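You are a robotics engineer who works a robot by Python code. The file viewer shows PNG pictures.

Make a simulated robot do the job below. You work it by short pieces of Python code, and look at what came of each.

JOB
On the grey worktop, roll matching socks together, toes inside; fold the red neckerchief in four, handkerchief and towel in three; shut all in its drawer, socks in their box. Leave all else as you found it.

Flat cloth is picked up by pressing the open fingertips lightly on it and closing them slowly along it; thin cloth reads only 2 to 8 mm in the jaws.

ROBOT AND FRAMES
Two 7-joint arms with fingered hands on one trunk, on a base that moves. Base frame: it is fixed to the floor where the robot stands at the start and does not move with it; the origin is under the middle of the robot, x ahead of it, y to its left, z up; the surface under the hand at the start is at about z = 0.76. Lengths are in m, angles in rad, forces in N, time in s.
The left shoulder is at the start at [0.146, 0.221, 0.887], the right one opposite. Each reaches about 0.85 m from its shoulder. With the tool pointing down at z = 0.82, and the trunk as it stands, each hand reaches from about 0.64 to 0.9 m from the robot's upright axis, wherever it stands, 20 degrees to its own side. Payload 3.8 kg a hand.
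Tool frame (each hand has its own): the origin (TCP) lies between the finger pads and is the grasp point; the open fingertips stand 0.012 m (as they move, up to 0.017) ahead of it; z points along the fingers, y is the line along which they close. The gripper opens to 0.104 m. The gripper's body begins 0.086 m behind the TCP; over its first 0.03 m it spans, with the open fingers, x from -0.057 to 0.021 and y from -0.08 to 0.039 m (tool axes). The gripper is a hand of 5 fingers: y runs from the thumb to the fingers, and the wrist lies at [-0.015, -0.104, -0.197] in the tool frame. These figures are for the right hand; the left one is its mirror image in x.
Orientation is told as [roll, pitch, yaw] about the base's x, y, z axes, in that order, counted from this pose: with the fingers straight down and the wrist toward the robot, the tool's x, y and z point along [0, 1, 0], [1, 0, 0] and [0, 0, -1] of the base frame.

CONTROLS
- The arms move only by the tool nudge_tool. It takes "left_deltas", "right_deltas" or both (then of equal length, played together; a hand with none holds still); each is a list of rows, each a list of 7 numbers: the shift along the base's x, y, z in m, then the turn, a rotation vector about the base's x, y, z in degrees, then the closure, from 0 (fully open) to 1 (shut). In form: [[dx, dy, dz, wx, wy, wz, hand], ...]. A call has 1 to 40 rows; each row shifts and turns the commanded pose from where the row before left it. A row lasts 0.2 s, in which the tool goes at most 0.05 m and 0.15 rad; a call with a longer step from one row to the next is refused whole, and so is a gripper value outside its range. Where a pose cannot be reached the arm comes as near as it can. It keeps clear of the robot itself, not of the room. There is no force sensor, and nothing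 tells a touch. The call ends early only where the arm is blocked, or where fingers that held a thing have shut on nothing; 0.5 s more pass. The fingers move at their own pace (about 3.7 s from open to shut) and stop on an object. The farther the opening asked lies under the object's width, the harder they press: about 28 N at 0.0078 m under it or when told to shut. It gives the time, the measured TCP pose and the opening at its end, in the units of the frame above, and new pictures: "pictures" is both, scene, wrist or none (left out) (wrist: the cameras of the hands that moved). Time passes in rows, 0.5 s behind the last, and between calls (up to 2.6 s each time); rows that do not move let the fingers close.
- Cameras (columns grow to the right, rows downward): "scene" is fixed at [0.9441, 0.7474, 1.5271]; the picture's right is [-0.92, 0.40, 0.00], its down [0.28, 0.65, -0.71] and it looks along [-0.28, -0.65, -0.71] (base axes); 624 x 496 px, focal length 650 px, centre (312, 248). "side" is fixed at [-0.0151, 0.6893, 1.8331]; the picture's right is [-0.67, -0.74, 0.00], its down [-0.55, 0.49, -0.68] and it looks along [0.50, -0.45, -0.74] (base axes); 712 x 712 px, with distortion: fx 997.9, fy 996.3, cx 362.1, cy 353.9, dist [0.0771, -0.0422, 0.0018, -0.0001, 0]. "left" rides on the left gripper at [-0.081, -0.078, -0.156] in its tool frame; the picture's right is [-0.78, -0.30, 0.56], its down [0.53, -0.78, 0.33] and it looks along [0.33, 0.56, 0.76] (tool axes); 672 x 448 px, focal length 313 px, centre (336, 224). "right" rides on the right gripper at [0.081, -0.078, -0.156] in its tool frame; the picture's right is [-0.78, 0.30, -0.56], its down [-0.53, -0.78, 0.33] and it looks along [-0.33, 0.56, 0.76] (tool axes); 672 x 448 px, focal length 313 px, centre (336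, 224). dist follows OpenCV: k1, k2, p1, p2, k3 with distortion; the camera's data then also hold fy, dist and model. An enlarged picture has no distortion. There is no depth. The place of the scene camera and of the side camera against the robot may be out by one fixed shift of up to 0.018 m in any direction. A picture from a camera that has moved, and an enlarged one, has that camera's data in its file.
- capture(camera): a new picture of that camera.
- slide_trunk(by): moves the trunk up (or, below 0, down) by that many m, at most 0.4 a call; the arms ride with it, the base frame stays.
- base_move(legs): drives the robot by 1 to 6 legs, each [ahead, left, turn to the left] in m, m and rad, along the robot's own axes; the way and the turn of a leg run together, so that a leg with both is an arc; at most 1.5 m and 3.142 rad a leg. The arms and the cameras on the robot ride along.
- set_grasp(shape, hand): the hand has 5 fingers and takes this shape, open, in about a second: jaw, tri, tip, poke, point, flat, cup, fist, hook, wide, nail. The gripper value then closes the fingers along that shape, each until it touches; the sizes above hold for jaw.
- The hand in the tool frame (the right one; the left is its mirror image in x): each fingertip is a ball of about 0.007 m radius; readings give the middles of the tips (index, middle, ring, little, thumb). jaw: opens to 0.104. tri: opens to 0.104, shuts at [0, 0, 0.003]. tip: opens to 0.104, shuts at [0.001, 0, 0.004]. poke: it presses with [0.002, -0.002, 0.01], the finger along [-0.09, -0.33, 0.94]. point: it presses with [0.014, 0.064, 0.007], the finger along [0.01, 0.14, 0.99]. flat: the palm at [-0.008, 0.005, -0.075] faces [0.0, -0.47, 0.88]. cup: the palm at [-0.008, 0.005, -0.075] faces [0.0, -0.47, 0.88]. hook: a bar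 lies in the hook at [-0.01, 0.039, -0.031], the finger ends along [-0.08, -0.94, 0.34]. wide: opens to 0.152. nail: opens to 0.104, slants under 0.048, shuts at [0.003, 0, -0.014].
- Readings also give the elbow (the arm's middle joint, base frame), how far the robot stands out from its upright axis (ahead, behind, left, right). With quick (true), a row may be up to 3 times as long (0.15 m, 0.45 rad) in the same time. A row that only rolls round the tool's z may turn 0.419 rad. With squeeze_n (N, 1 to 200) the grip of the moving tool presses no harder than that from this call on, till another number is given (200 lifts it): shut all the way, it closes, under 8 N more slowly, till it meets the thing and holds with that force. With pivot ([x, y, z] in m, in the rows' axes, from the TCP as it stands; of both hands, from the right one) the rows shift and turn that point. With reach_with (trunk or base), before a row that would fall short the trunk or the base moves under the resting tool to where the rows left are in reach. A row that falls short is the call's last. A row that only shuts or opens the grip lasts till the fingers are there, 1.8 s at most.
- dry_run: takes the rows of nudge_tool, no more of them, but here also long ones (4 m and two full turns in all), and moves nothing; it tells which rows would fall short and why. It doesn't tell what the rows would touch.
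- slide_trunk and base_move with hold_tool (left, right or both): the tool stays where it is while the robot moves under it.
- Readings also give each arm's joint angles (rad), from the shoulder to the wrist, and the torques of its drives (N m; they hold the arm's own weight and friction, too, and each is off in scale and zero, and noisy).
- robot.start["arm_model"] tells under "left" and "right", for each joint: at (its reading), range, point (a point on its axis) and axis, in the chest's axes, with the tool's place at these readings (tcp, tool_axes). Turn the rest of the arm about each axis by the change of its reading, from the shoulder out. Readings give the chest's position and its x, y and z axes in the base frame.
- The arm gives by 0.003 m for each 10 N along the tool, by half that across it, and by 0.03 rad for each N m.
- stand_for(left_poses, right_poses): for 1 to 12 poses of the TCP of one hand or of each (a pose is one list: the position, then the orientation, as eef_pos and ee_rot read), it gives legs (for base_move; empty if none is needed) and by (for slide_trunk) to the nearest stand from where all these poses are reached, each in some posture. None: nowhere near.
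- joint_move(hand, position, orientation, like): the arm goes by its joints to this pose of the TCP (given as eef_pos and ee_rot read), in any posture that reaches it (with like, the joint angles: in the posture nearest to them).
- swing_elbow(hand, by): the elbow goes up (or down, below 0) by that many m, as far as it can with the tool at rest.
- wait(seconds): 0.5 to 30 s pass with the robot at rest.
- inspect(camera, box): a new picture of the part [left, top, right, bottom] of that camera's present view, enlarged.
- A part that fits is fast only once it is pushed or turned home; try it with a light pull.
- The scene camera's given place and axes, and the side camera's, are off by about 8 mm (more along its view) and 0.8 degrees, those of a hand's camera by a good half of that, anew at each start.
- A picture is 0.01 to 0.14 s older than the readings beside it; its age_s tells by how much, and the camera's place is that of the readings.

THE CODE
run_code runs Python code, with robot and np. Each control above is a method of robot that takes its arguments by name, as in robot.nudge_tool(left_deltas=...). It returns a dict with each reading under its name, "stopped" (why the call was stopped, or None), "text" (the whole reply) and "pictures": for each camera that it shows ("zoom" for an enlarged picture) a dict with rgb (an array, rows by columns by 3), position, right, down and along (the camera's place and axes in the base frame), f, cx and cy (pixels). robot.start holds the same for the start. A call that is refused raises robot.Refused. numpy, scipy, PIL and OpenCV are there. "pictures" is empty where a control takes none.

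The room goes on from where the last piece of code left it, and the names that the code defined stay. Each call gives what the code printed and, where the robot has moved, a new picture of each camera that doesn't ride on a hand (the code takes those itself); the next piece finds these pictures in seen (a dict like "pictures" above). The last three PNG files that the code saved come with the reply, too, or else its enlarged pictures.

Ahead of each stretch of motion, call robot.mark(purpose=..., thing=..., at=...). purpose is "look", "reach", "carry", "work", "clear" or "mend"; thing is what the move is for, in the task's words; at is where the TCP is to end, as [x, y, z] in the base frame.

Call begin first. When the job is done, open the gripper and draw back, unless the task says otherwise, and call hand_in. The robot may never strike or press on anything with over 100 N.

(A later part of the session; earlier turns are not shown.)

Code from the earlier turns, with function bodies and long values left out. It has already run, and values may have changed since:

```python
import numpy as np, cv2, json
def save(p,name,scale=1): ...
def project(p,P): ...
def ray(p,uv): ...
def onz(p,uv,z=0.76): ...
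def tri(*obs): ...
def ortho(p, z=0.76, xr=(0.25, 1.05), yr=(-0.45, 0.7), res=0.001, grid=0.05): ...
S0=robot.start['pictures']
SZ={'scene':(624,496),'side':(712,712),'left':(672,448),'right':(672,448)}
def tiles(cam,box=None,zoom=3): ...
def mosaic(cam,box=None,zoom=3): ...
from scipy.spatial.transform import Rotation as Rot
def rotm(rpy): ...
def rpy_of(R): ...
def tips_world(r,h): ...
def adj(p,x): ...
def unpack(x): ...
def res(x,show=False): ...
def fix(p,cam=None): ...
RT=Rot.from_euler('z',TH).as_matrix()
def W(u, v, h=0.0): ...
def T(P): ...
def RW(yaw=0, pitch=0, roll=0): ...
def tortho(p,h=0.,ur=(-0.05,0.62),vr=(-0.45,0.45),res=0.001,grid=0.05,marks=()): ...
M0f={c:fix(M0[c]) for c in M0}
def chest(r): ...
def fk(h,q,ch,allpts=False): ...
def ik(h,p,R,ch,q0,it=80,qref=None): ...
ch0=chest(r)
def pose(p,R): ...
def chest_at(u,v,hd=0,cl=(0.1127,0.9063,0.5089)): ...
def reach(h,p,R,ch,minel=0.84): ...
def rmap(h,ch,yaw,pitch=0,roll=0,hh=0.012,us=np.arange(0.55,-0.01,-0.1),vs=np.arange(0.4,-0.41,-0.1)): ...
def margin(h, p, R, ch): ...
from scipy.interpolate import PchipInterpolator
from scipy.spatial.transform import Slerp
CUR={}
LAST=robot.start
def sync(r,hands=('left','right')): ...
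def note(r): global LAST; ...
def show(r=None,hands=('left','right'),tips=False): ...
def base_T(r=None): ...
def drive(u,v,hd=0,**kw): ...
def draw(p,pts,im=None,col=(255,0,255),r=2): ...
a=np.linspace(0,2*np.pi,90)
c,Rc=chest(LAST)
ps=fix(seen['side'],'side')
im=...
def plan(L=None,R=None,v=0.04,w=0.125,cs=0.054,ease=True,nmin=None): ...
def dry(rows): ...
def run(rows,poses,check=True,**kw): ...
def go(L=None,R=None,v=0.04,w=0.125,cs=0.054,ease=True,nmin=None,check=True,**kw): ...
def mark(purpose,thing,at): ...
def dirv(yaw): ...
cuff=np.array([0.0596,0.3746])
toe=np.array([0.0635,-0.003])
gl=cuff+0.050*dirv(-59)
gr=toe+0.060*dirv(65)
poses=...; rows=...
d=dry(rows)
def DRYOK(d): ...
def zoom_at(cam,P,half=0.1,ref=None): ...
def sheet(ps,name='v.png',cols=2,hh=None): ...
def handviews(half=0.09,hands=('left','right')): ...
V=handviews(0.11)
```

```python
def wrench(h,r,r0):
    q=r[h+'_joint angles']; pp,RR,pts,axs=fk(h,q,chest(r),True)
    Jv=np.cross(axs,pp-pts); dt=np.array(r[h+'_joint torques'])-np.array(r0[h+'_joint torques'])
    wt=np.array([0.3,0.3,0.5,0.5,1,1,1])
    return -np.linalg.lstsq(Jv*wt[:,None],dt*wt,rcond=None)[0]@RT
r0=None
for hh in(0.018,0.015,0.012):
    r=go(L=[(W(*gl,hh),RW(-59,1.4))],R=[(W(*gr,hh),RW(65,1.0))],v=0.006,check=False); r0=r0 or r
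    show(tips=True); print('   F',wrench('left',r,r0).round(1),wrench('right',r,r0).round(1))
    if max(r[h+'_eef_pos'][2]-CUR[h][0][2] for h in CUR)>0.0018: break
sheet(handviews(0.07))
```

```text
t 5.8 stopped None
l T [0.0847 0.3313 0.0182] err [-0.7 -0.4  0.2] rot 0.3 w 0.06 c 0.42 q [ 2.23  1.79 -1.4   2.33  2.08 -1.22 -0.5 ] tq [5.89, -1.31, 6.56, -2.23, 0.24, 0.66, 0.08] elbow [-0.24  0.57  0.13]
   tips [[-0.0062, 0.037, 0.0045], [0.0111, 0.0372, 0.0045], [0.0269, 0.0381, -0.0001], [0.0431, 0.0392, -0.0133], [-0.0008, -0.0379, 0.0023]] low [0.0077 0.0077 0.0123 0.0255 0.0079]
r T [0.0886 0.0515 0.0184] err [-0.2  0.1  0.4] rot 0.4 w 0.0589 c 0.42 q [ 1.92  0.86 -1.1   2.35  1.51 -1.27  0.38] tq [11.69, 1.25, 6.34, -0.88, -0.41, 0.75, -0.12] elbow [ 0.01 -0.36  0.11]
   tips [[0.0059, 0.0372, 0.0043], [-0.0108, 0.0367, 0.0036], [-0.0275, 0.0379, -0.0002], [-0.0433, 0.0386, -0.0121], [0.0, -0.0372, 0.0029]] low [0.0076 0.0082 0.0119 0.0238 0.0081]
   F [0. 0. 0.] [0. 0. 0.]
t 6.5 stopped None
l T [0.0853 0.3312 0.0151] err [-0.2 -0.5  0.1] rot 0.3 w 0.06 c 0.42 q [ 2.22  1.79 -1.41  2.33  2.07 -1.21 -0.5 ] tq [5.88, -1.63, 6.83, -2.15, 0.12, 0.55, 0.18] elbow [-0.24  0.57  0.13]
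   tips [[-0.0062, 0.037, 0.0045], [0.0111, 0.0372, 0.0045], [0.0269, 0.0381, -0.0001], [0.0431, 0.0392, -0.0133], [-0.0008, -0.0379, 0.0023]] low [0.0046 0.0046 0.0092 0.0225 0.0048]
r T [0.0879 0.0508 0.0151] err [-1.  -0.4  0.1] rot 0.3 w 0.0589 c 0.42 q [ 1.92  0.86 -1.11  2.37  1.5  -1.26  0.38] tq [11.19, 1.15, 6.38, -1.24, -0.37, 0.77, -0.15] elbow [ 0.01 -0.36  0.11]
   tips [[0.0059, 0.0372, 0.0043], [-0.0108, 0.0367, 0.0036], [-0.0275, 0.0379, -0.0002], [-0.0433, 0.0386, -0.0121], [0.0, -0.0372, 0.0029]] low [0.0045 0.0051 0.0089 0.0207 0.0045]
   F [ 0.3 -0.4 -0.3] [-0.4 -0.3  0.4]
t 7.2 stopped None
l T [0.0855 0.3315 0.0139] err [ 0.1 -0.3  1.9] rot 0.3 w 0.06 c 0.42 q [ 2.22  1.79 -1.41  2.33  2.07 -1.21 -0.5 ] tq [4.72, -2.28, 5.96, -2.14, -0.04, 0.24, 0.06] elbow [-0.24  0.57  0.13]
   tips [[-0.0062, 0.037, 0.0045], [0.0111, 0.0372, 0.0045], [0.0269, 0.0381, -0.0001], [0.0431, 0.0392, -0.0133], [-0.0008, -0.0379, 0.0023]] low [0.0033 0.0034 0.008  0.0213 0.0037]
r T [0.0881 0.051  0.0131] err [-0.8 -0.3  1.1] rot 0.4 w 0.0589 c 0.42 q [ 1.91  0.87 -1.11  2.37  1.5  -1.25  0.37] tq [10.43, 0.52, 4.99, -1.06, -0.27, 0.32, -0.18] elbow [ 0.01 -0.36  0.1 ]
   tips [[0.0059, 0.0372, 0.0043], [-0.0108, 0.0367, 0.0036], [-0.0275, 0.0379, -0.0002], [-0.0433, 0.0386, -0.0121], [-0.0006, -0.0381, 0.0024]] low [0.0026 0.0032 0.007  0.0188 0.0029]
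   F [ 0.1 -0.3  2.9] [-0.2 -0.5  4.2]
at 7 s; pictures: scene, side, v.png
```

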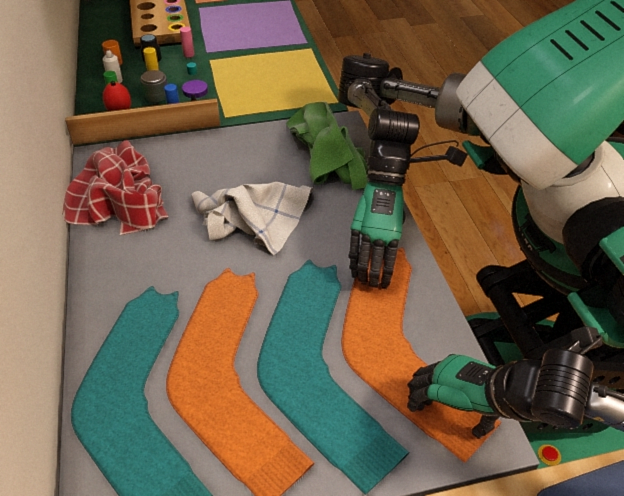

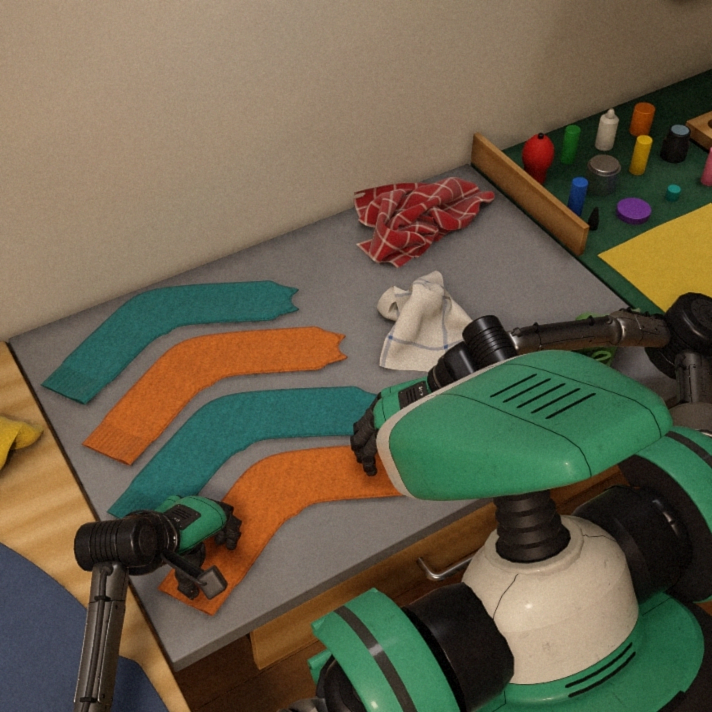

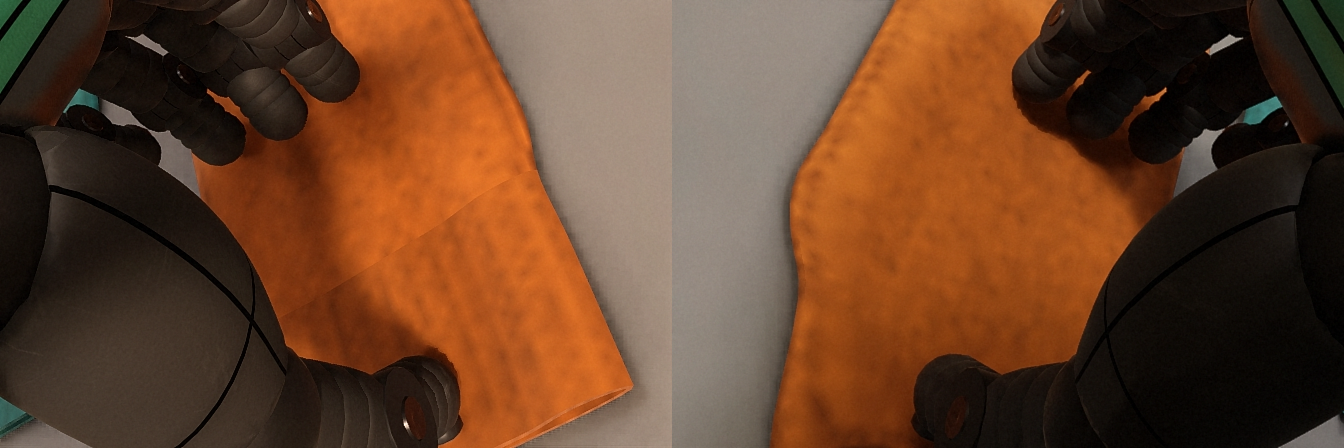

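```python
gl2=gl+0.026*dirv(-59); gr2=gr+0.026*dirv(65)
r=go(L=[(W(*gl2,0.0118),None,0.93),(None,None,1.0)],R=[(W(*gr2,0.0118),None,0.93),(None,None,1.0)],cs=0.04,check=False)
show(tips=True); print('   F',wrench('left',r,r0).round(1),wrench('right',r,r0).round(1))
sheet(handviews(0.09))
```

```text
t 11.3 stopped None
l T [0.0987 0.3088 0.0138] err [-0.2 -0.7  2. ] rot 0.4 w 0.0061 c 1.00 q [ 2.2   1.71 -1.4   2.33  2.03 -1.17 -0.42] tq [5.63, -1.75, 5.08, -1.74, 0.1, 0.19, 0.11] elbow [-0.22  0.58  0.13]
   tips [[-0.0115, 0.0142, 0.0051], [0.0112, 0.0107, 0.0033], [0.0258, 0.0075, -0.0005], [0.0425, 0.0095, -0.0114], [-0.0036, -0.0014, 0.0]] low [0.0021 0.0038 0.0076 0.0186 0.0067]
r T [0.0991 0.0744 0.0122] err [-0.9 -0.4  0.4] rot 0.4 w 0.0046 c 1.00 q [ 1.92  0.77 -1.14  2.3   1.45 -1.26  0.4 ] tq [12.17, 0.94, 6.1, -0.61, -0.32, 0.52, -0.09] elbow [ 0.03 -0.34  0.1 ]
   tips [[0.0132, 0.0066, 0.0025], [-0.0105, 0.0094, 0.0033], [-0.0273, 0.0059, 0.0014], [-0.0419, 0.0077, -0.0115], [0.0002, 0.0021, -0.0018]] low [0.0029 0.002  0.0038 0.0166 0.007 ]
   F [0.5 0.2 3.8] [ 0.7  0.9 -0. ]
at 12 s; pictures: scene, side, v.png
```

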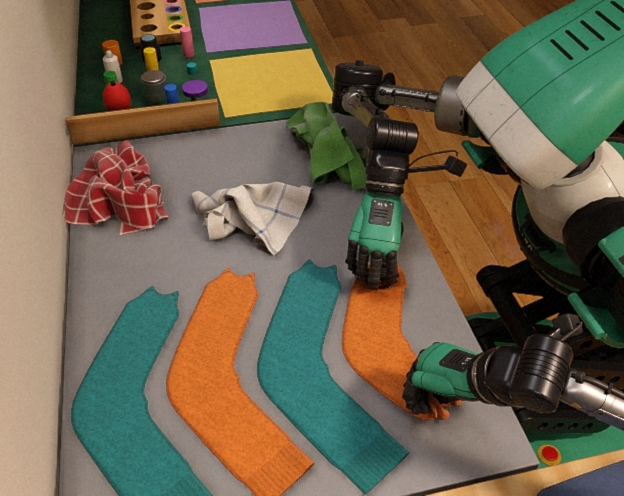

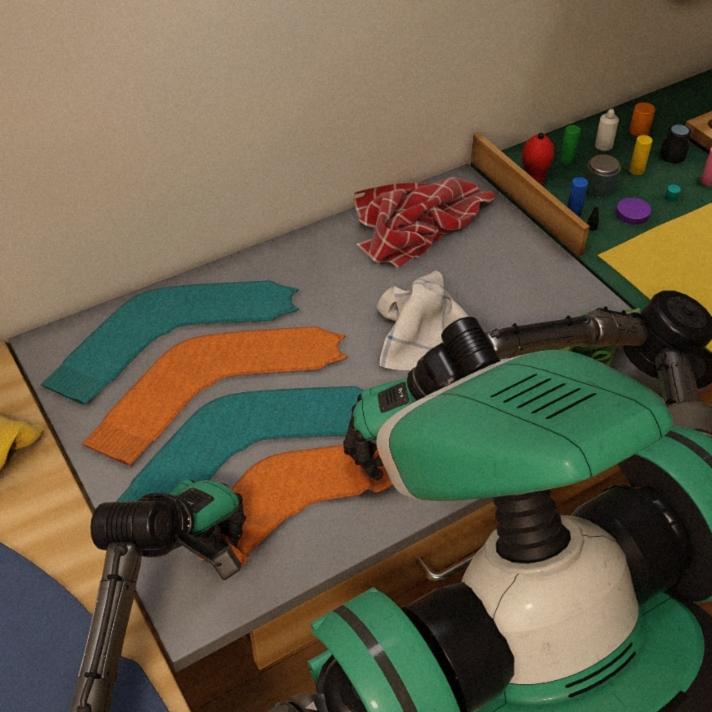

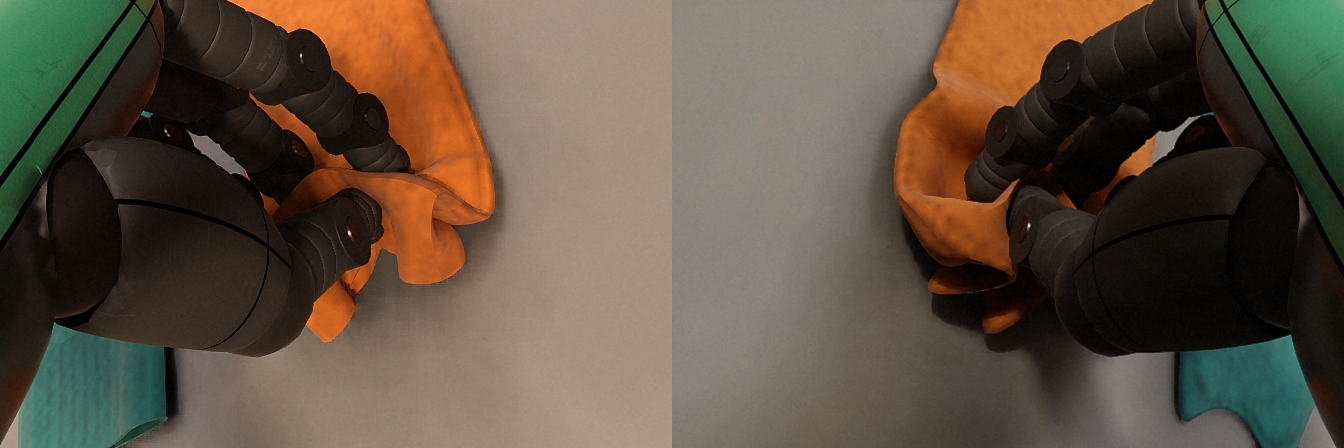

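```python
mark('carry','near orange sock onto the far orange sock',W(0.354,0.3085,0.016))
def both(du,h,dv=0,gl=None,gr=None): return (W(gl[0]+du,gl[1]+dv,h),),(W(gr[0]+du,gr[1]+dv,h),)
wp=[both(du,h,0,gl2,gr2) for du,h in((0.012,0.055),(0.05,0.11),(0.11,0.15))]
r=go(L=[a for a,b in wp],R=[b for a,b in wp],v=0.03); show()
if min(r['left_grip_width'],r['right_grip_width'])>0.001:
    r=drive(-0.277,0.06); show()
sheet([zoom_at('scene',W(0.28,0.19,0.1),0.25),zoom_at('side',W(0.28,0.19,0.1),0.25)],hh=600)
```

```text
t 14.1 stopped None
l T [0.2082 0.3088 0.1507] err [-0.6 -0.6  0.7] rot 0.2 w 0.0023 c 1.00 q [ 2.37  1.2  -1.29  1.73  2.05 -1.48 -0.37] tq [12.36, -3.53, 7.85, -2.0, 0.05, 0.66, 0.16] elbow [-0.08  0.55  0.18]
r T [0.2097 0.0749 0.1511] err [-0.2 -0.   1.1] rot 0.2 w 0.0011 c 1.00 q [ 2.16  0.52 -1.03  1.69  1.67 -1.48  0.09] tq [15.32, 0.91, 6.76, -0.62, -0.26, 0.8, -0.04] elbow [ 0.06 -0.28  0.17]
leg [ 0.074 -0.001  0.   ] base (array([-0.2798,  0.06  ]), np.float64(0.3951259237498414)) None
t 15.9 stopped None
l T [0.2822 0.3075 0.1493] err [0. 0. 0.] rot 0.0 w 0.0023 c 1.00 q [ 2.37  1.2  -1.29  1.73  2.05 -1.47 -0.37] tq [13.63, -3.04, 7.98, -2.08, 0.15, 0.49, 0.12] elbow [-0.01  0.54  0.18]
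r T [0.2833 0.0733 0.149 ] err [0. 0. 0.] rot 0.0 w 0.0011 c 1.00 q [ 2.16  0.52 -1.03  1.69  1.67 -1.48  0.09] tq [16.55, 0.42, 7.24, -0.9, -0.06, 0.64, -0.06] elbow [ 0.13 -0.28  0.17]
at 16 s; pictures: scene, side, v.png
```

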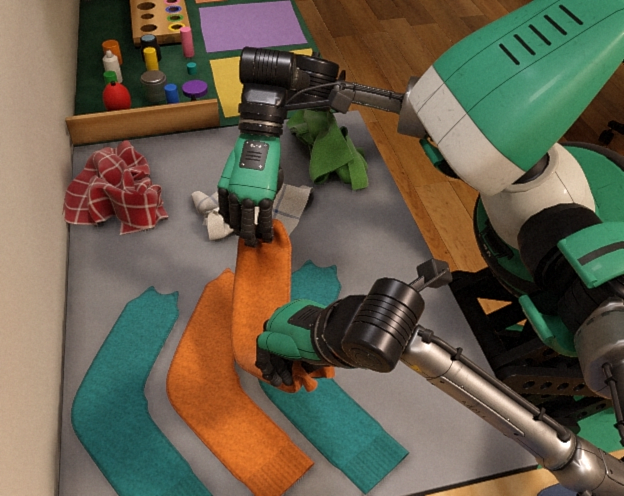

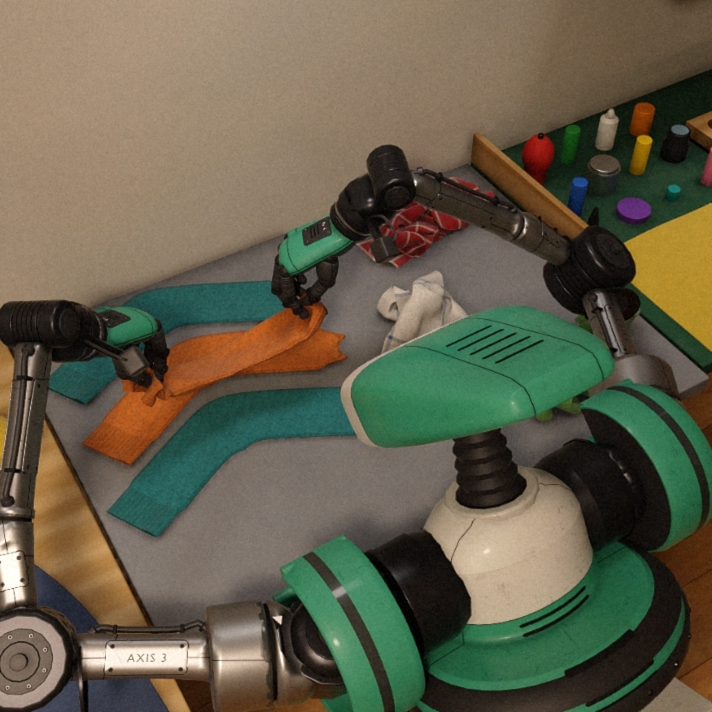

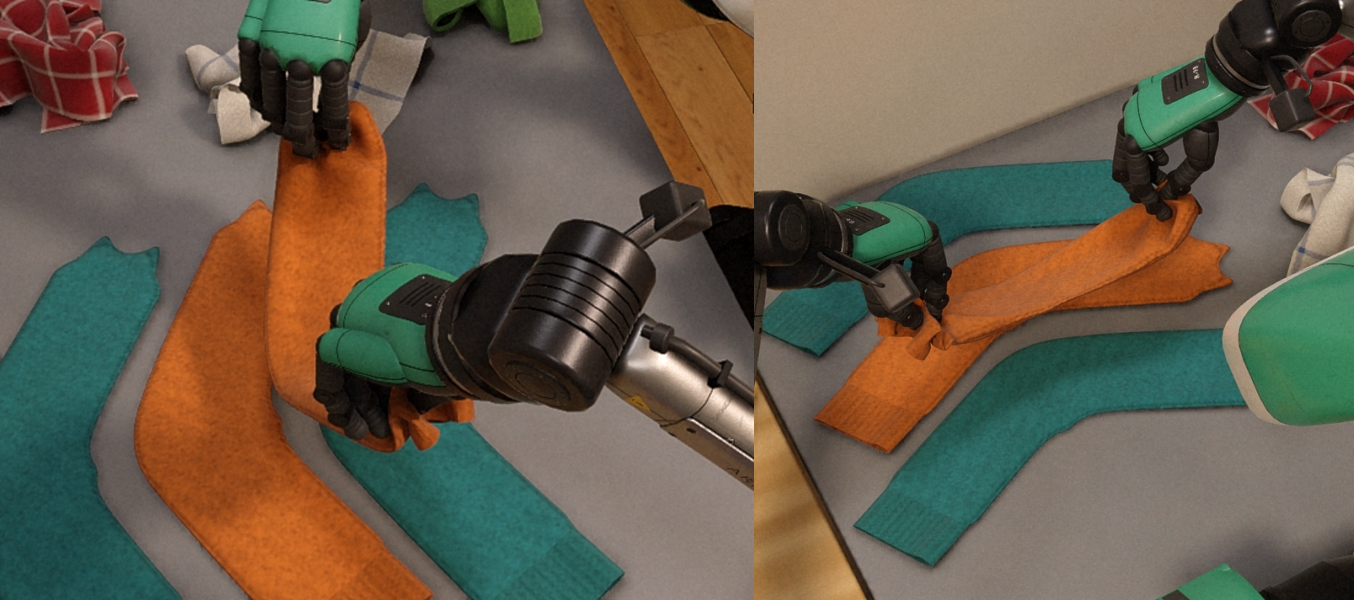

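```python
wp=[both(du,h,-0.001,gl2,gr2) for du,h in((0.295,0.115),(0.285,0.06),(0.258,0.028),(0.2555,0.0165))]
r=go(L=[(a[0],RW(-59,1.4)) for a,b in wp],R=[(b[0],RW(65,1.0)) for a,b in wp],v=[0.03,0.025,0.02,0.008]); show()
sheet([zoom_at('scene',W(0.38,0.19,0.0),0.23),zoom_at('side',W(0.38,0.19,0.0),0.23)],hh=600)
```

```text
t 18.7 stopped None
l T [0.3537 0.3085 0.0174] err [-0.5  0.2  0.9] rot 0.3 w 0.0023 c 1.00 q [ 2.14  1.14 -1.4   1.64  1.95 -1.21 -0.56] tq [13.93, -1.28, 8.74, -1.53, 0.16, 0.42, 0.06] elbow [0.01 0.54 0.14]
r T [0.3541 0.0744 0.0173] err [-1.1  0.7  0.8] rot 0.1 w 0.0011 c 1.00 q [ 1.93  0.52 -1.13  1.59  1.51 -1.27 -0.1 ] tq [16.09, 0.57, 6.85, 1.03, 0.16, 0.5, -0.09] elbow [ 0.14 -0.28  0.1 ]
at 19 s; pictures: scene, side, v.png
```

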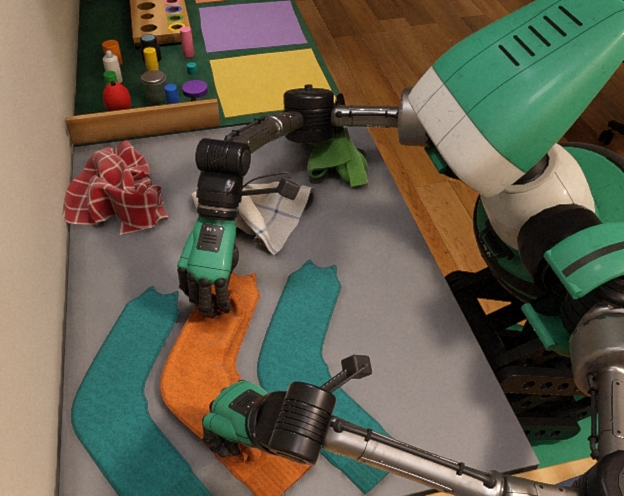

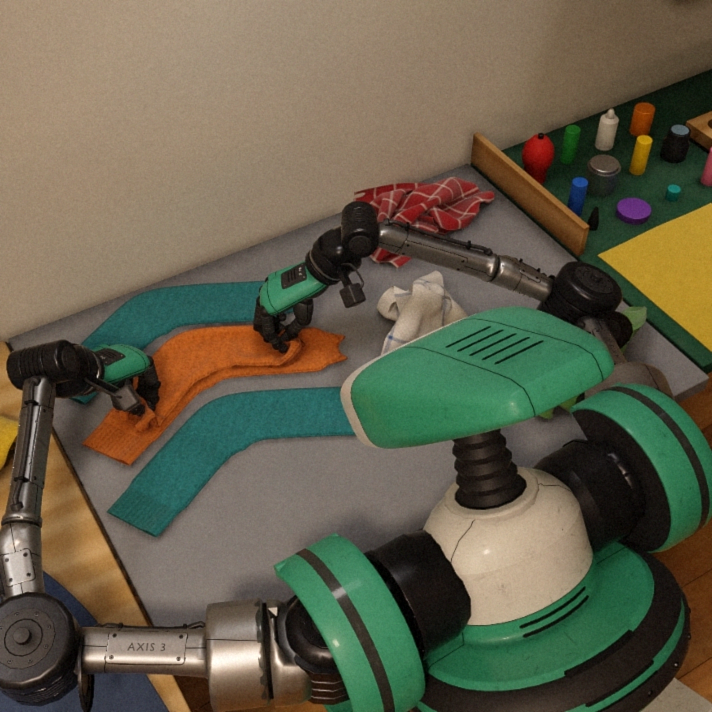

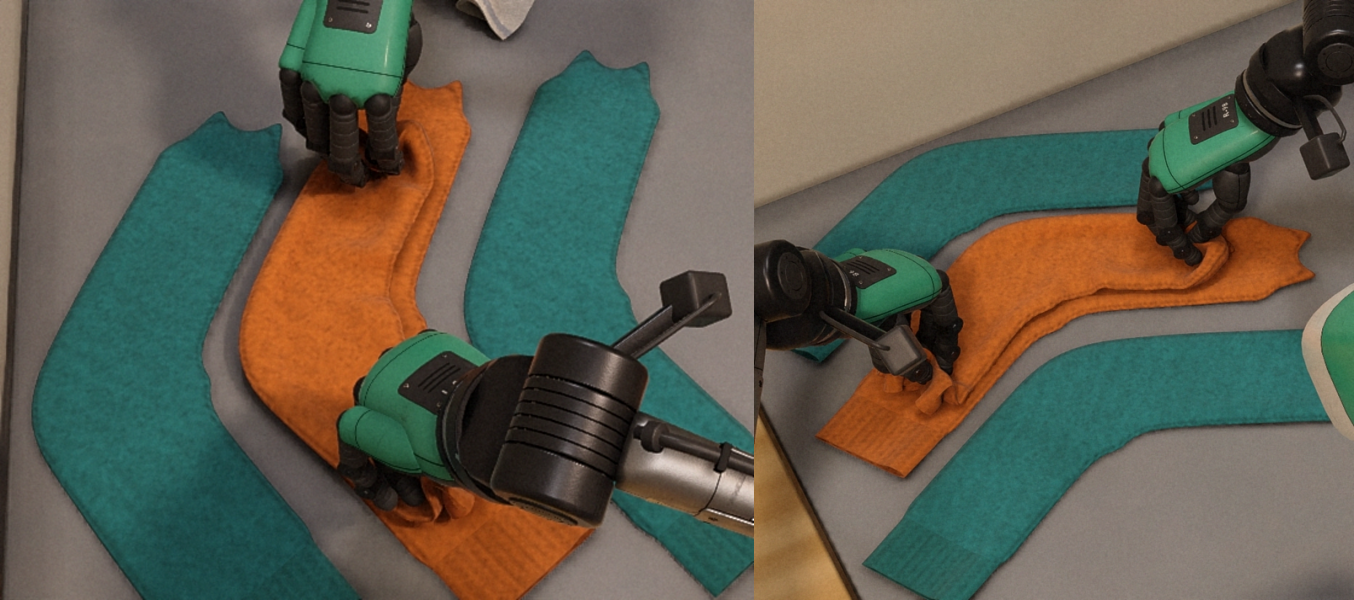

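```python
mark('clear','orange socks',W(0.34,0.33,0.06))
off=np.array([0.2555-0.005,-0.001])
r=go(L=[(W(*(gl2+off),0.016),None,0.93),(W(*(gl+off-0.004*dirv(-59)),0.016),None,0.36),(W(*(gl+off+[0.02,0]),0.05),None,0.36)],
     R=[(W(*(gr2+off),0.016),None,0.93),(W(*(gr+off-0.004*dirv(65)),0.016),None,0.36),(W(*(gr+off+[0.02,0]),0.05),None,0.36)],v=0.02,cs=0.045,check=False); show()
sheet([zoom_at('scene',W(0.38,0.19,0.0),0.23),zoom_at('side',W(0.38,0.19,0.0),0.23)],'v1.png',hh=600)
sheet(handviews(0.13))
```

```text
t 23.4 stopped None
l T [0.3553 0.3302 0.0502] err [-0.7 -0.5  0.2] rot 0.3 w 0.065 c 0.36 q [ 2.16  1.13 -1.35  1.56  1.98 -1.31 -0.6 ] tq [15.65, -1.13, 8.91, -1.03, 0.25, 0.55, 0.07] elbow [0.01 0.54 0.15]
r T [0.3588 0.0509 0.0505] err [-0.5  0.7  0.5] rot 0.2 w 0.0673 c 0.36 q [ 1.97  0.54 -1.09  1.56  1.57 -1.34 -0.15] tq [17.51, 0.89, 7.55, 1.17, 0.01, 0.75, -0.1] elbow [ 0.13 -0.29  0.12]
at 23 s; pictures: scene, side, v1.png, v.png
```

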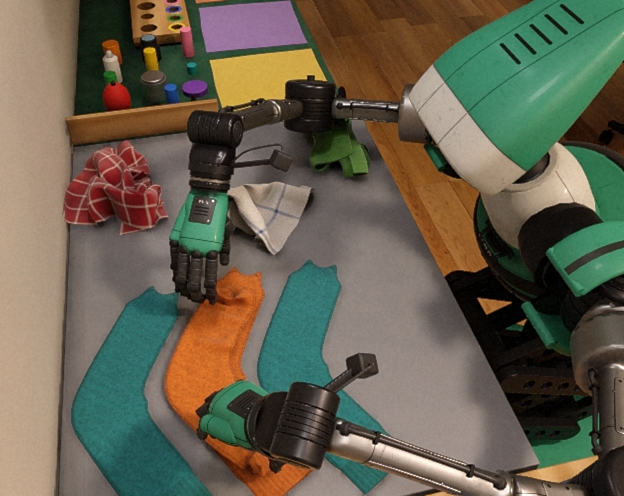

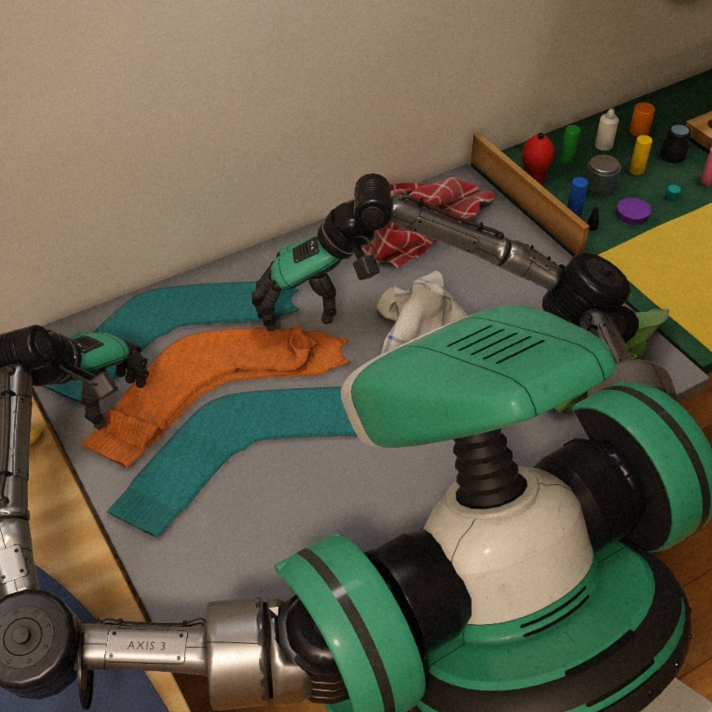

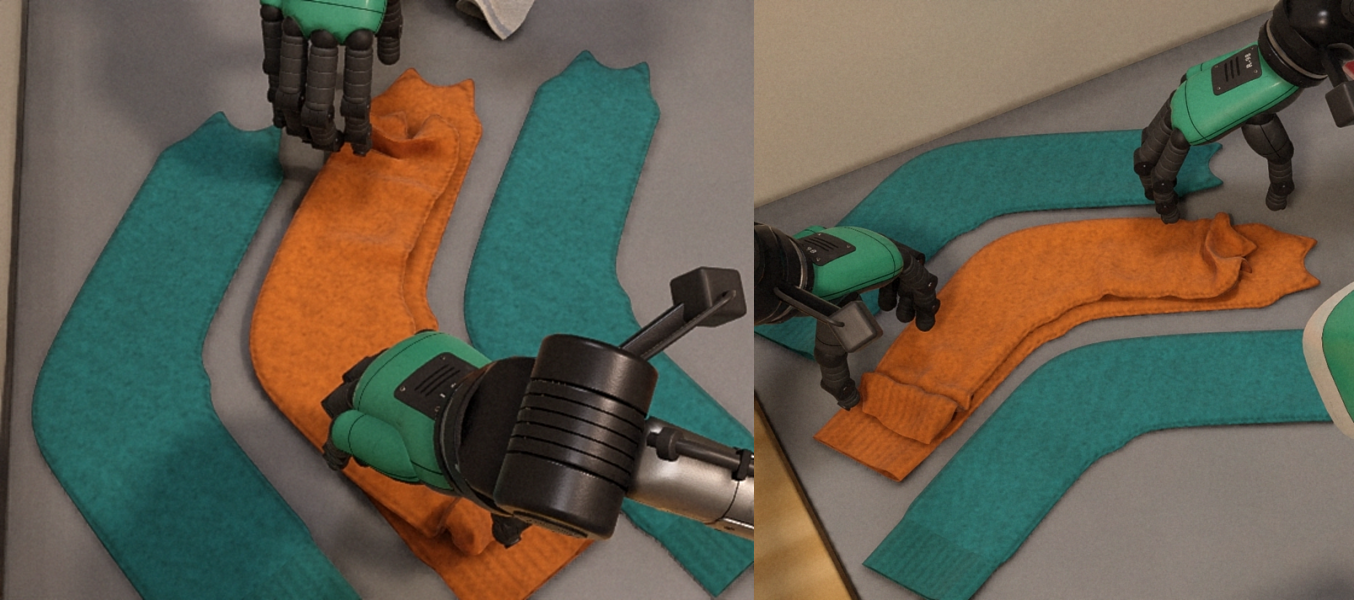

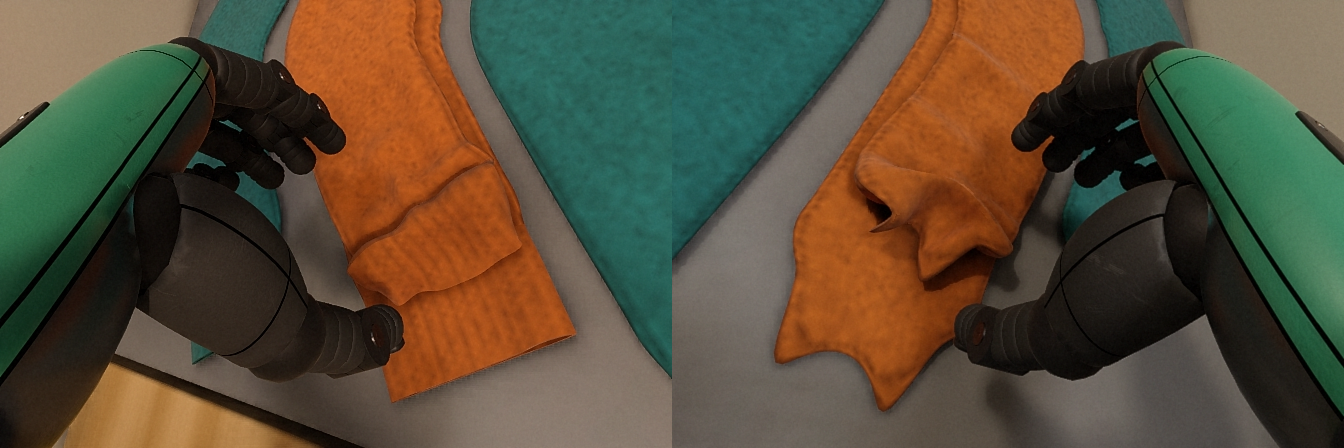

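```python
cuff=np.array([0.4468,0.3848]); toe=np.array([0.443,0.007])
gl=cuff+0.039*dirv(-59); gr=toe+0.047*dirv(65)
mark('reach','far teal sock, cuff and toe',W(*gl,0.012))
r0=go(L=[(W(*(gl-[0.015,0]),0.04),None,0.6),(W(*gl,0.019),)],R=[(W(*(gr-[0.015,0]),0.04),None,0.6),(W(*gr,0.019),)],v=[0.035,0.012]); show()
r=go(L=[(W(*gl,0.0115),)],R=[(W(*gr,0.0112),)],v=0.005,check=False); show(tips=True); print('   F',wrench('left',r,r0).round(1),wrench('right',r,r0).round(1))
sheet(handviews(0.08))
```

```text
t 26.1 stopped None
l T [0.4653 0.3514 0.0199] err [-1.5  0.3  0.9] rot 0.2 w 0.0426 c 0.60 q [ 2.13  0.75 -1.36  0.88  1.96 -1.36 -0.91] tq [20.03, -1.41, 7.01, -0.33, 0.33, 0.28, 0.04] elbow [0.1  0.46 0.15]
r T [0.4615 0.0496 0.0202] err [-1.4  0.2  1.2] rot 0.2 w 0.041 c 0.60 q [ 2.    0.29 -1.11  0.98  1.57 -1.3  -0.5 ] tq [19.61, 0.45, 6.09, 2.11, 0.31, 0.62, -0.07] elbow [ 0.16 -0.22  0.12]
t 26.8 stopped None
l T [0.4657 0.3516 0.0129] err [-1.1  0.4  1.4] rot 0.0 w 0.0426 c 0.60 q [ 2.12  0.75 -1.36  0.89  1.96 -1.35 -0.91] tq [19.39, -0.35, 7.25, 0.08, 0.37, 0.41, 0.12] elbow [0.1  0.46 0.15]
   tips [[-0.0058, 0.0278, 0.0036], [0.011, 0.0276, 0.004], [0.0272, 0.0287, 0.0003], [0.0435, 0.0306, -0.012], [0.0001, -0.0284, 0.0041]] low [0.003  0.0026 0.0063 0.0186 0.0011]
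r T [0.4619 0.0497 0.0129] err [-1.   0.2  1.7] rot 0.2 w 0.041 c 0.60 q [ 1.99  0.29 -1.11  0.98  1.56 -1.29 -0.5 ] tq [20.06, 0.72, 5.81, 2.37, 0.24, 0.61, -0.12] elbow [ 0.16 -0.22  0.12]
   tips [[0.0054, 0.0271, 0.0037], [-0.0107, 0.0273, 0.0042], [-0.0267, 0.0292, -0.0006], [-0.0429, 0.0311, -0.0119], [-0.0005, -0.0293, 0.0024]] low [0.0027 0.0022 0.007  0.0184 0.003 ]
   F [-0.1 -0.  -0. ] [ 0.1  0.2 -0.1]
at 27 s; pictures: scene, side, v.png
```

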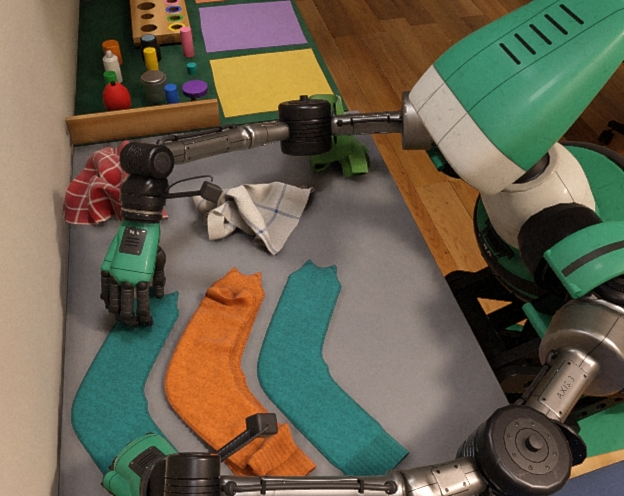

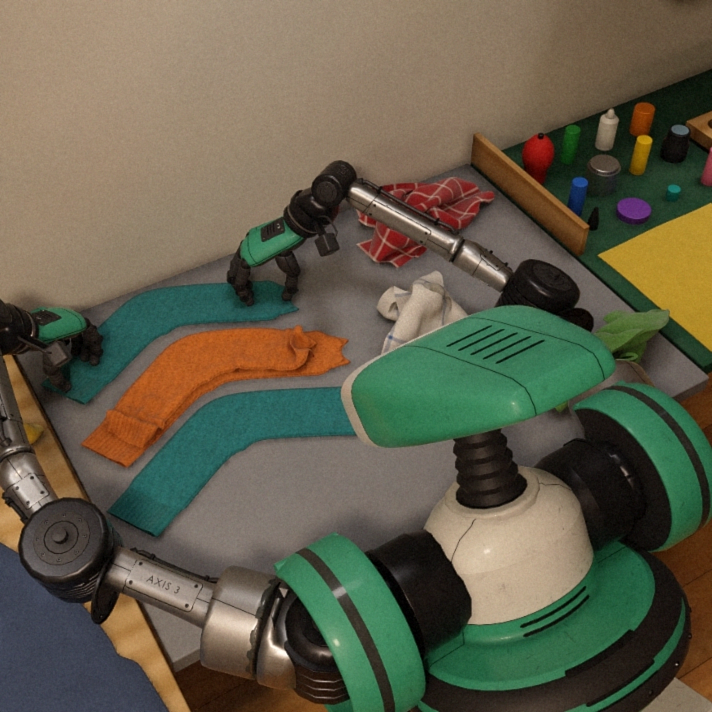

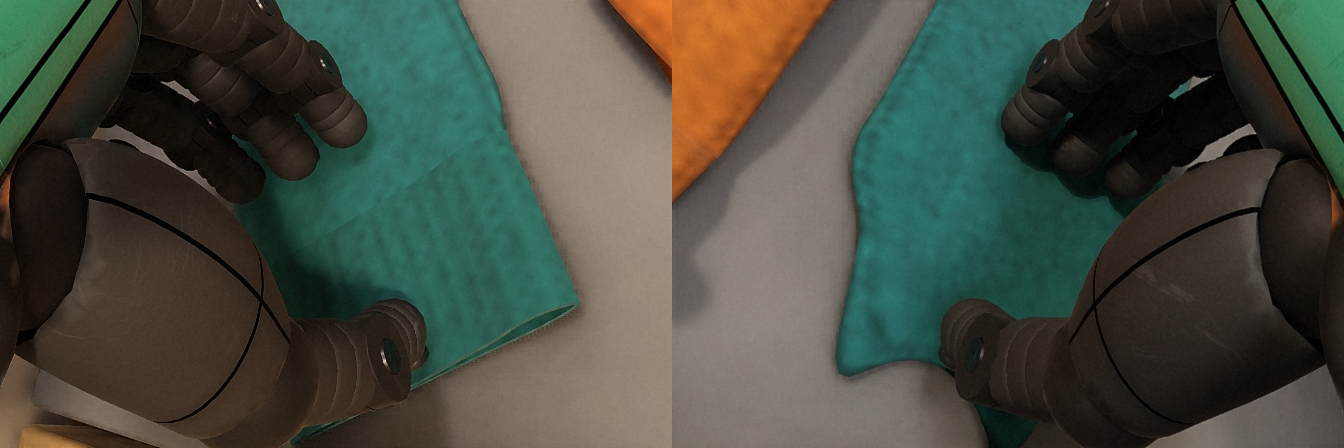

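```python
def press(hands,r0,f=2.2,step=0.0025,nmax=4,shift=None):
    todo=list(hands)
    for i in range(nmax):
        kw={}
        for h in todo:
            p=CUR[h][0]-[0,0,step]
            if shift and i==0 and h in shift: p=p+RT@np.array([*shift[h],0])
            kw['L' if h=='left' else 'R']=[(p,)]
        r=go(**kw,v=0.01,check=False)
        F={h:wrench(h,r,r0)[2] for h in todo}
        print({h:(round(T(CUR[h][0])[2],4),round(float(T(np.array(r[h+'_eef_pos']))[2]),4),round(F[h],1)) for h in todo})
        todo=[h for h in todo if F[h]<f]
        if not todo: break
    return r
def hT(h): return T(CUR[h][0])
press(['left','right'],r0,step=0.003,shift={'right':0.004*dirv(65),'left':0.002*dirv(-59)})
gl=hT('left')[:2];gr=hT('right')[:2]
gl2=gl+0.017*dirv(-59); gr2=gr+0.017*dirv(65)
r=go(L=[(W(*gl2,hT('left')[2]),None,0.93),(None,None,1.0)],R=[(W(*gr2,hT('right')[2]),None,0.93),(None,None,1.0)],cs=0.04,check=False)
show(tips=True)
sheet(handviews(0.08))
```

```text
{'left': (np.float64(0.0085), 0.0115, np.float64(4.0)), 'right': (np.float64(0.0082), 0.0124, np.float64(4.1))}
t 30.6 stopped None
l T [0.4748 0.3352 0.0106] err [-1.9  0.5  2.1] rot 0.2 w 0.0049 c 1.00 q [ 2.11  0.7  -1.35  0.85  1.95 -1.34 -0.9 ] tq [19.12, -1.24, 5.58, -0.65, 0.19, 0.17, 0.1] elbow [0.11 0.45 0.15]
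   tips [[-0.0093, 0.0099, 0.0039], [0.0111, 0.0094, 0.0032], [0.027, 0.0064, -0.0002], [0.0433, 0.0078, -0.012], [-0.0017, -0.0016, -0.0016]] low [-0.      0.0007  0.004   0.0159  0.0052]
r T [0.4704 0.0692 0.0114] err [-1.2  0.8  3.2] rot 0.3 w 0.0011 c 1.00 q [ 2.01  0.21 -1.12  0.88  1.55 -1.28 -0.52] tq [18.51, 0.36, 4.41, 1.89, 0.06, 0.34, -0.15] elbow [ 0.16 -0.19  0.12]
   tips [[0.0031, 0.0054, 0.0033], [-0.0126, 0.0063, 0.0028], [-0.0271, 0.003, 0.0016], [-0.0418, 0.0054, -0.012], [-0.0043, 0.0026, -0.0021]] low [0.0012 0.0018 0.003  0.0167 0.0066]
at 31 s; pictures: scene, side, v.png
```

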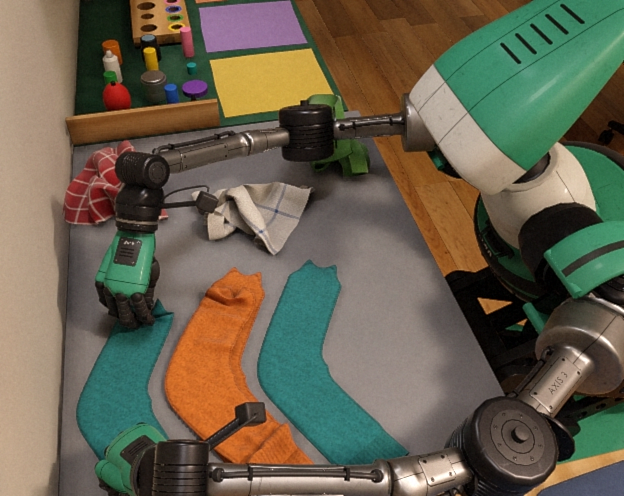

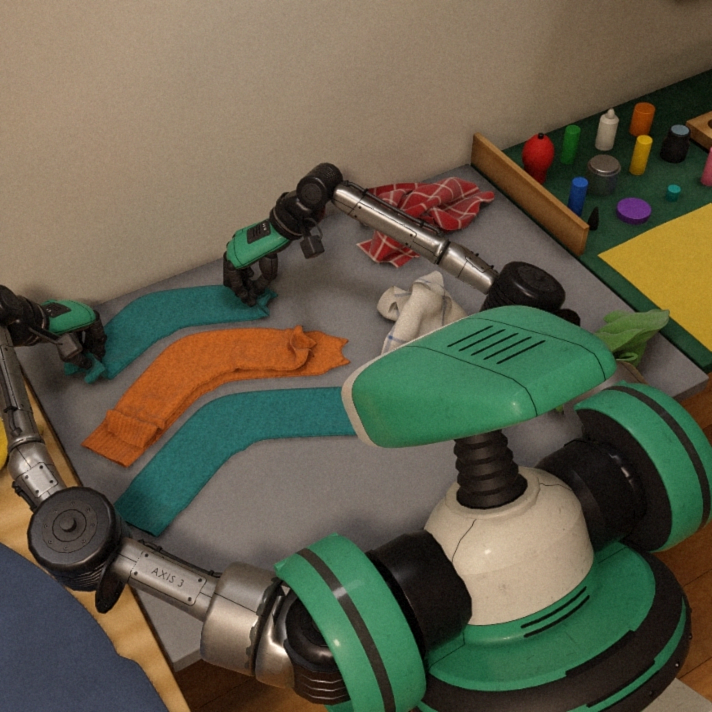

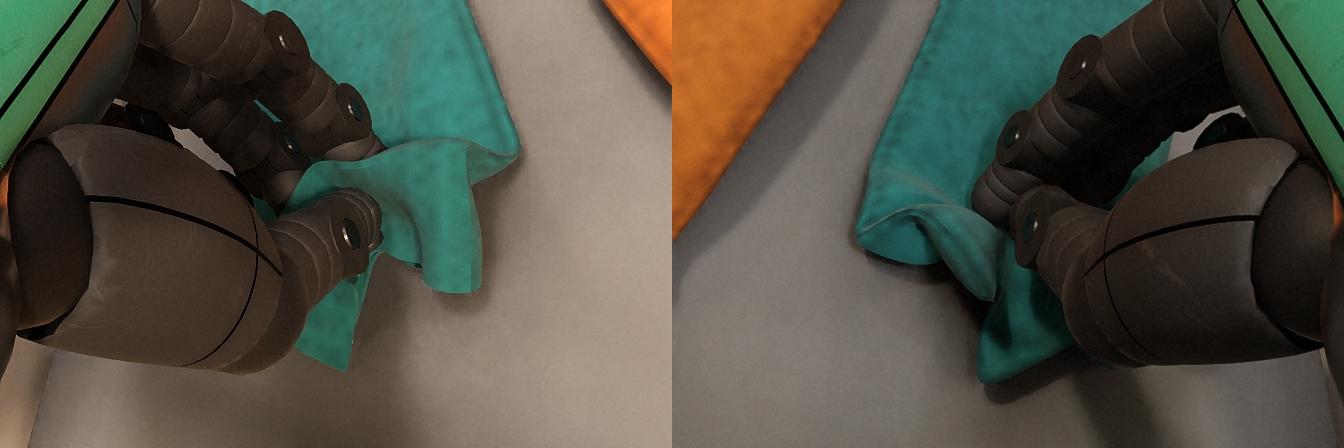

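```python
mark('carry','far teal sock onto the near teal sock',W(gl2[0]-0.256,gl2[1],0.016))
wp=[both(du,h,0,gl2,gr2) for du,h in((0.0,0.05),(-0.025,0.11),(-0.09,0.145))]
r=go(L=[a for a,b in wp],R=[b for a,b in wp],v=0.03); show()
sheet([zoom_at('scene',W(0.38,0.19,0.1),0.25),zoom_at('side',W(0.38,0.19,0.1),0.25)],hh=500)
```

```text
t 33.8 stopped None
l T [0.3859 0.335  0.1465] err [-0.8  0.1  1.5] rot 0.3 w 0.0027 c 1.00 q [ 2.37  0.92 -1.35  1.23  2.01 -1.51 -0.62] tq [16.04, -2.9, 7.68, -1.11, 0.28, 0.4, 0.13] elbow [0.05 0.5  0.19]
r T [0.3808 0.0693 0.146 ] err [-0.8  0.9  1. ] rot 0.1 w 0.0015 c 1.00 q [ 2.19  0.36 -1.07  1.25  1.64 -1.47 -0.2 ] tq [17.67, 0.88, 6.62, 0.59, 0.1, 0.75, -0.04] elbow [ 0.15 -0.24  0.17]
at 34 s; pictures: scene, side, v.png
```

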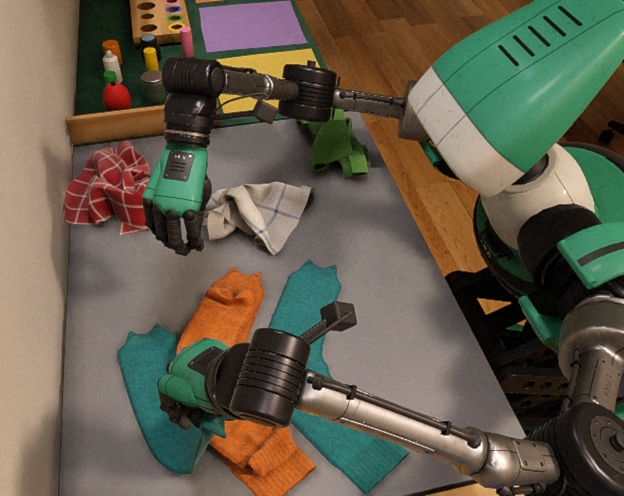

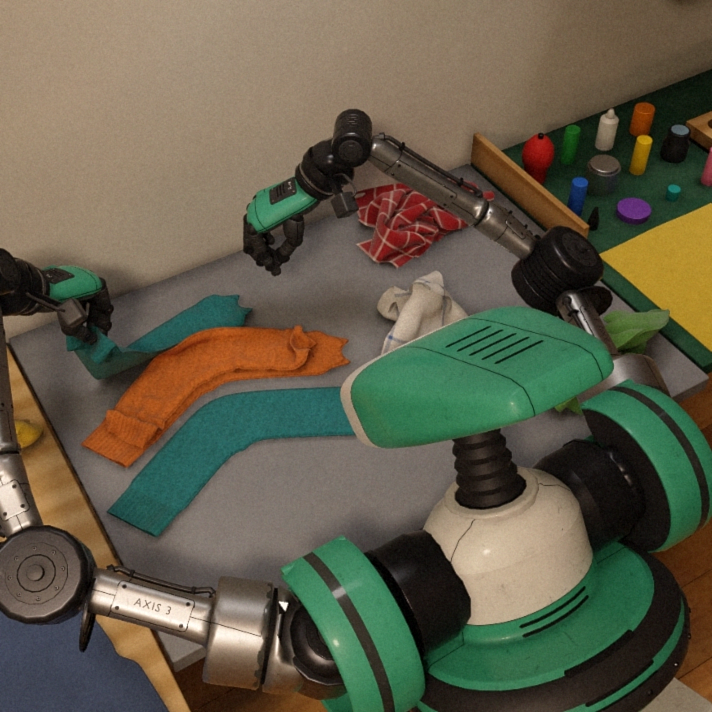

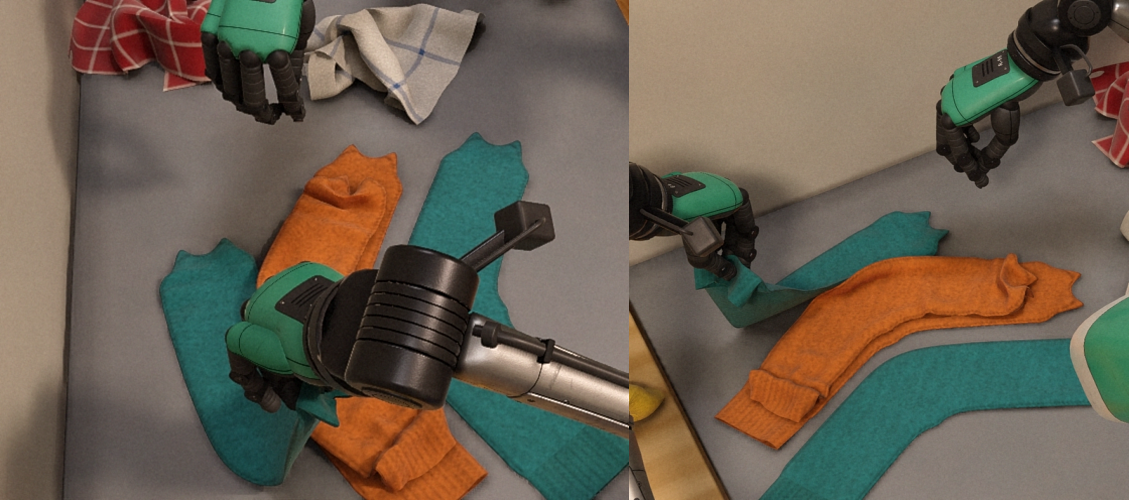

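```python
def region(cam,ur,vr,h=0.003,res=0.0006,marks=(),grid=0.05):
    p=fix(robot.capture(camera=cam)['pictures'][cam],cam) if cam in('left','right') else fix(S0[cam],cam)
    uv=project(p,np.array([W(u,v,h) for u in ur for v in vr])); Wd,Hd=SZ[cam]
    lo=np.clip(uv.min(0),0,[Wd-20,Hd-20]);hi=np.clip(uv.max(0),lo+20,[Wd,Hd])
    z=fix(robot.inspect(camera=cam,box=[int(lo[0]),int(lo[1]),int(hi[0]),int(hi[1])])['pictures']['zoom'],cam)
    return tortho(z,h,ur,vr,res,grid,marks)
def look(ur,vr,cams=('scene','side'),h=0.003,res=None,name='v.png',marks=(),cols=2,grid=0.05):
    res=res or max((vr[1]-vr[0]),(ur[1]-ur[0]))/620
    sheet([region(c,ur,vr,h,res,marks,grid) for c in cams],name,cols)
look((0.28,0.6),(-0.02,0.42))
```

```text
at 37 s; pictures: v.png
```

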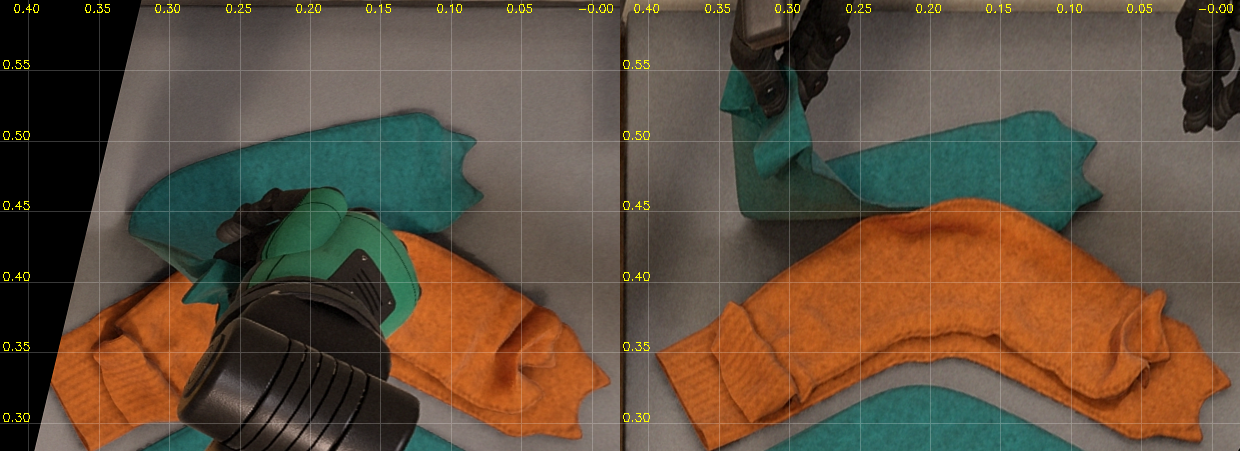

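```python
gr=np.array([0.483,0.140]); yw=80
mark('mend','toe of the far teal sock',W(*gr,0.01))
r0=go(R=[(W(gr[0]-0.015,gr[1]-0.01,0.055),RW(yw,1.0),0.42),(W(*gr,0.019),)],v=[0.035,0.012]); show(hands=['right'])
press(['right'],r0,step=0.0105,nmax=1); 
if wrench('right',LAST,r0)[2]<3: press(['right'],r0,f=3)
sheet(handviews(0.08,['right']))
```

```text
DRY: right hand would fall short: row 11, 12, 13, 14, 16 (row 11: the arm is stretched; short by 0.003 m and 0.0 rad; no clear posture reaches the last pose from here; it does with the base 0.1 m ahead and 0.0 to the left; it does with the tool turned by [0.227, -0.471, 0.0] rad about the base axes; with reach_with the robot looks for a place from which the rows are in reach)
right fingertips at the last pose, as now bent (base frame): [[0.947, 0.144, 0.775], [0.964, 0.136, 0.775], [0.979, 0.132, 0.778], [0.995, 0.128, 0.791], [0.951, 0.132, 0.777]]
Traceback (most recent call last):
  File "code24", line 4, in <module>
    r0=go(R=[(W(gr[0]-0.015,gr[1]-0.01,0.055),RW(yw,1.0),0.42),(W(*gr,0.019),)],v=[0.035,0.012]); show(hands=['right'])
  File "code13", line 48, in go
    return run(*plan(L,R,v,w,cs,ease,nmin),check=check,**kw)
  File "code13", line 39, in run
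    if not DRYOK(d): print('DRY:',tx[:700]); raise RuntimeError('dry run short')
                                             ^^^^^^^^^^^^^^^^^^^^^^^^^^^^^^^^^^^
RuntimeError: dry run short
at 37 s; pictures: scene, side
```

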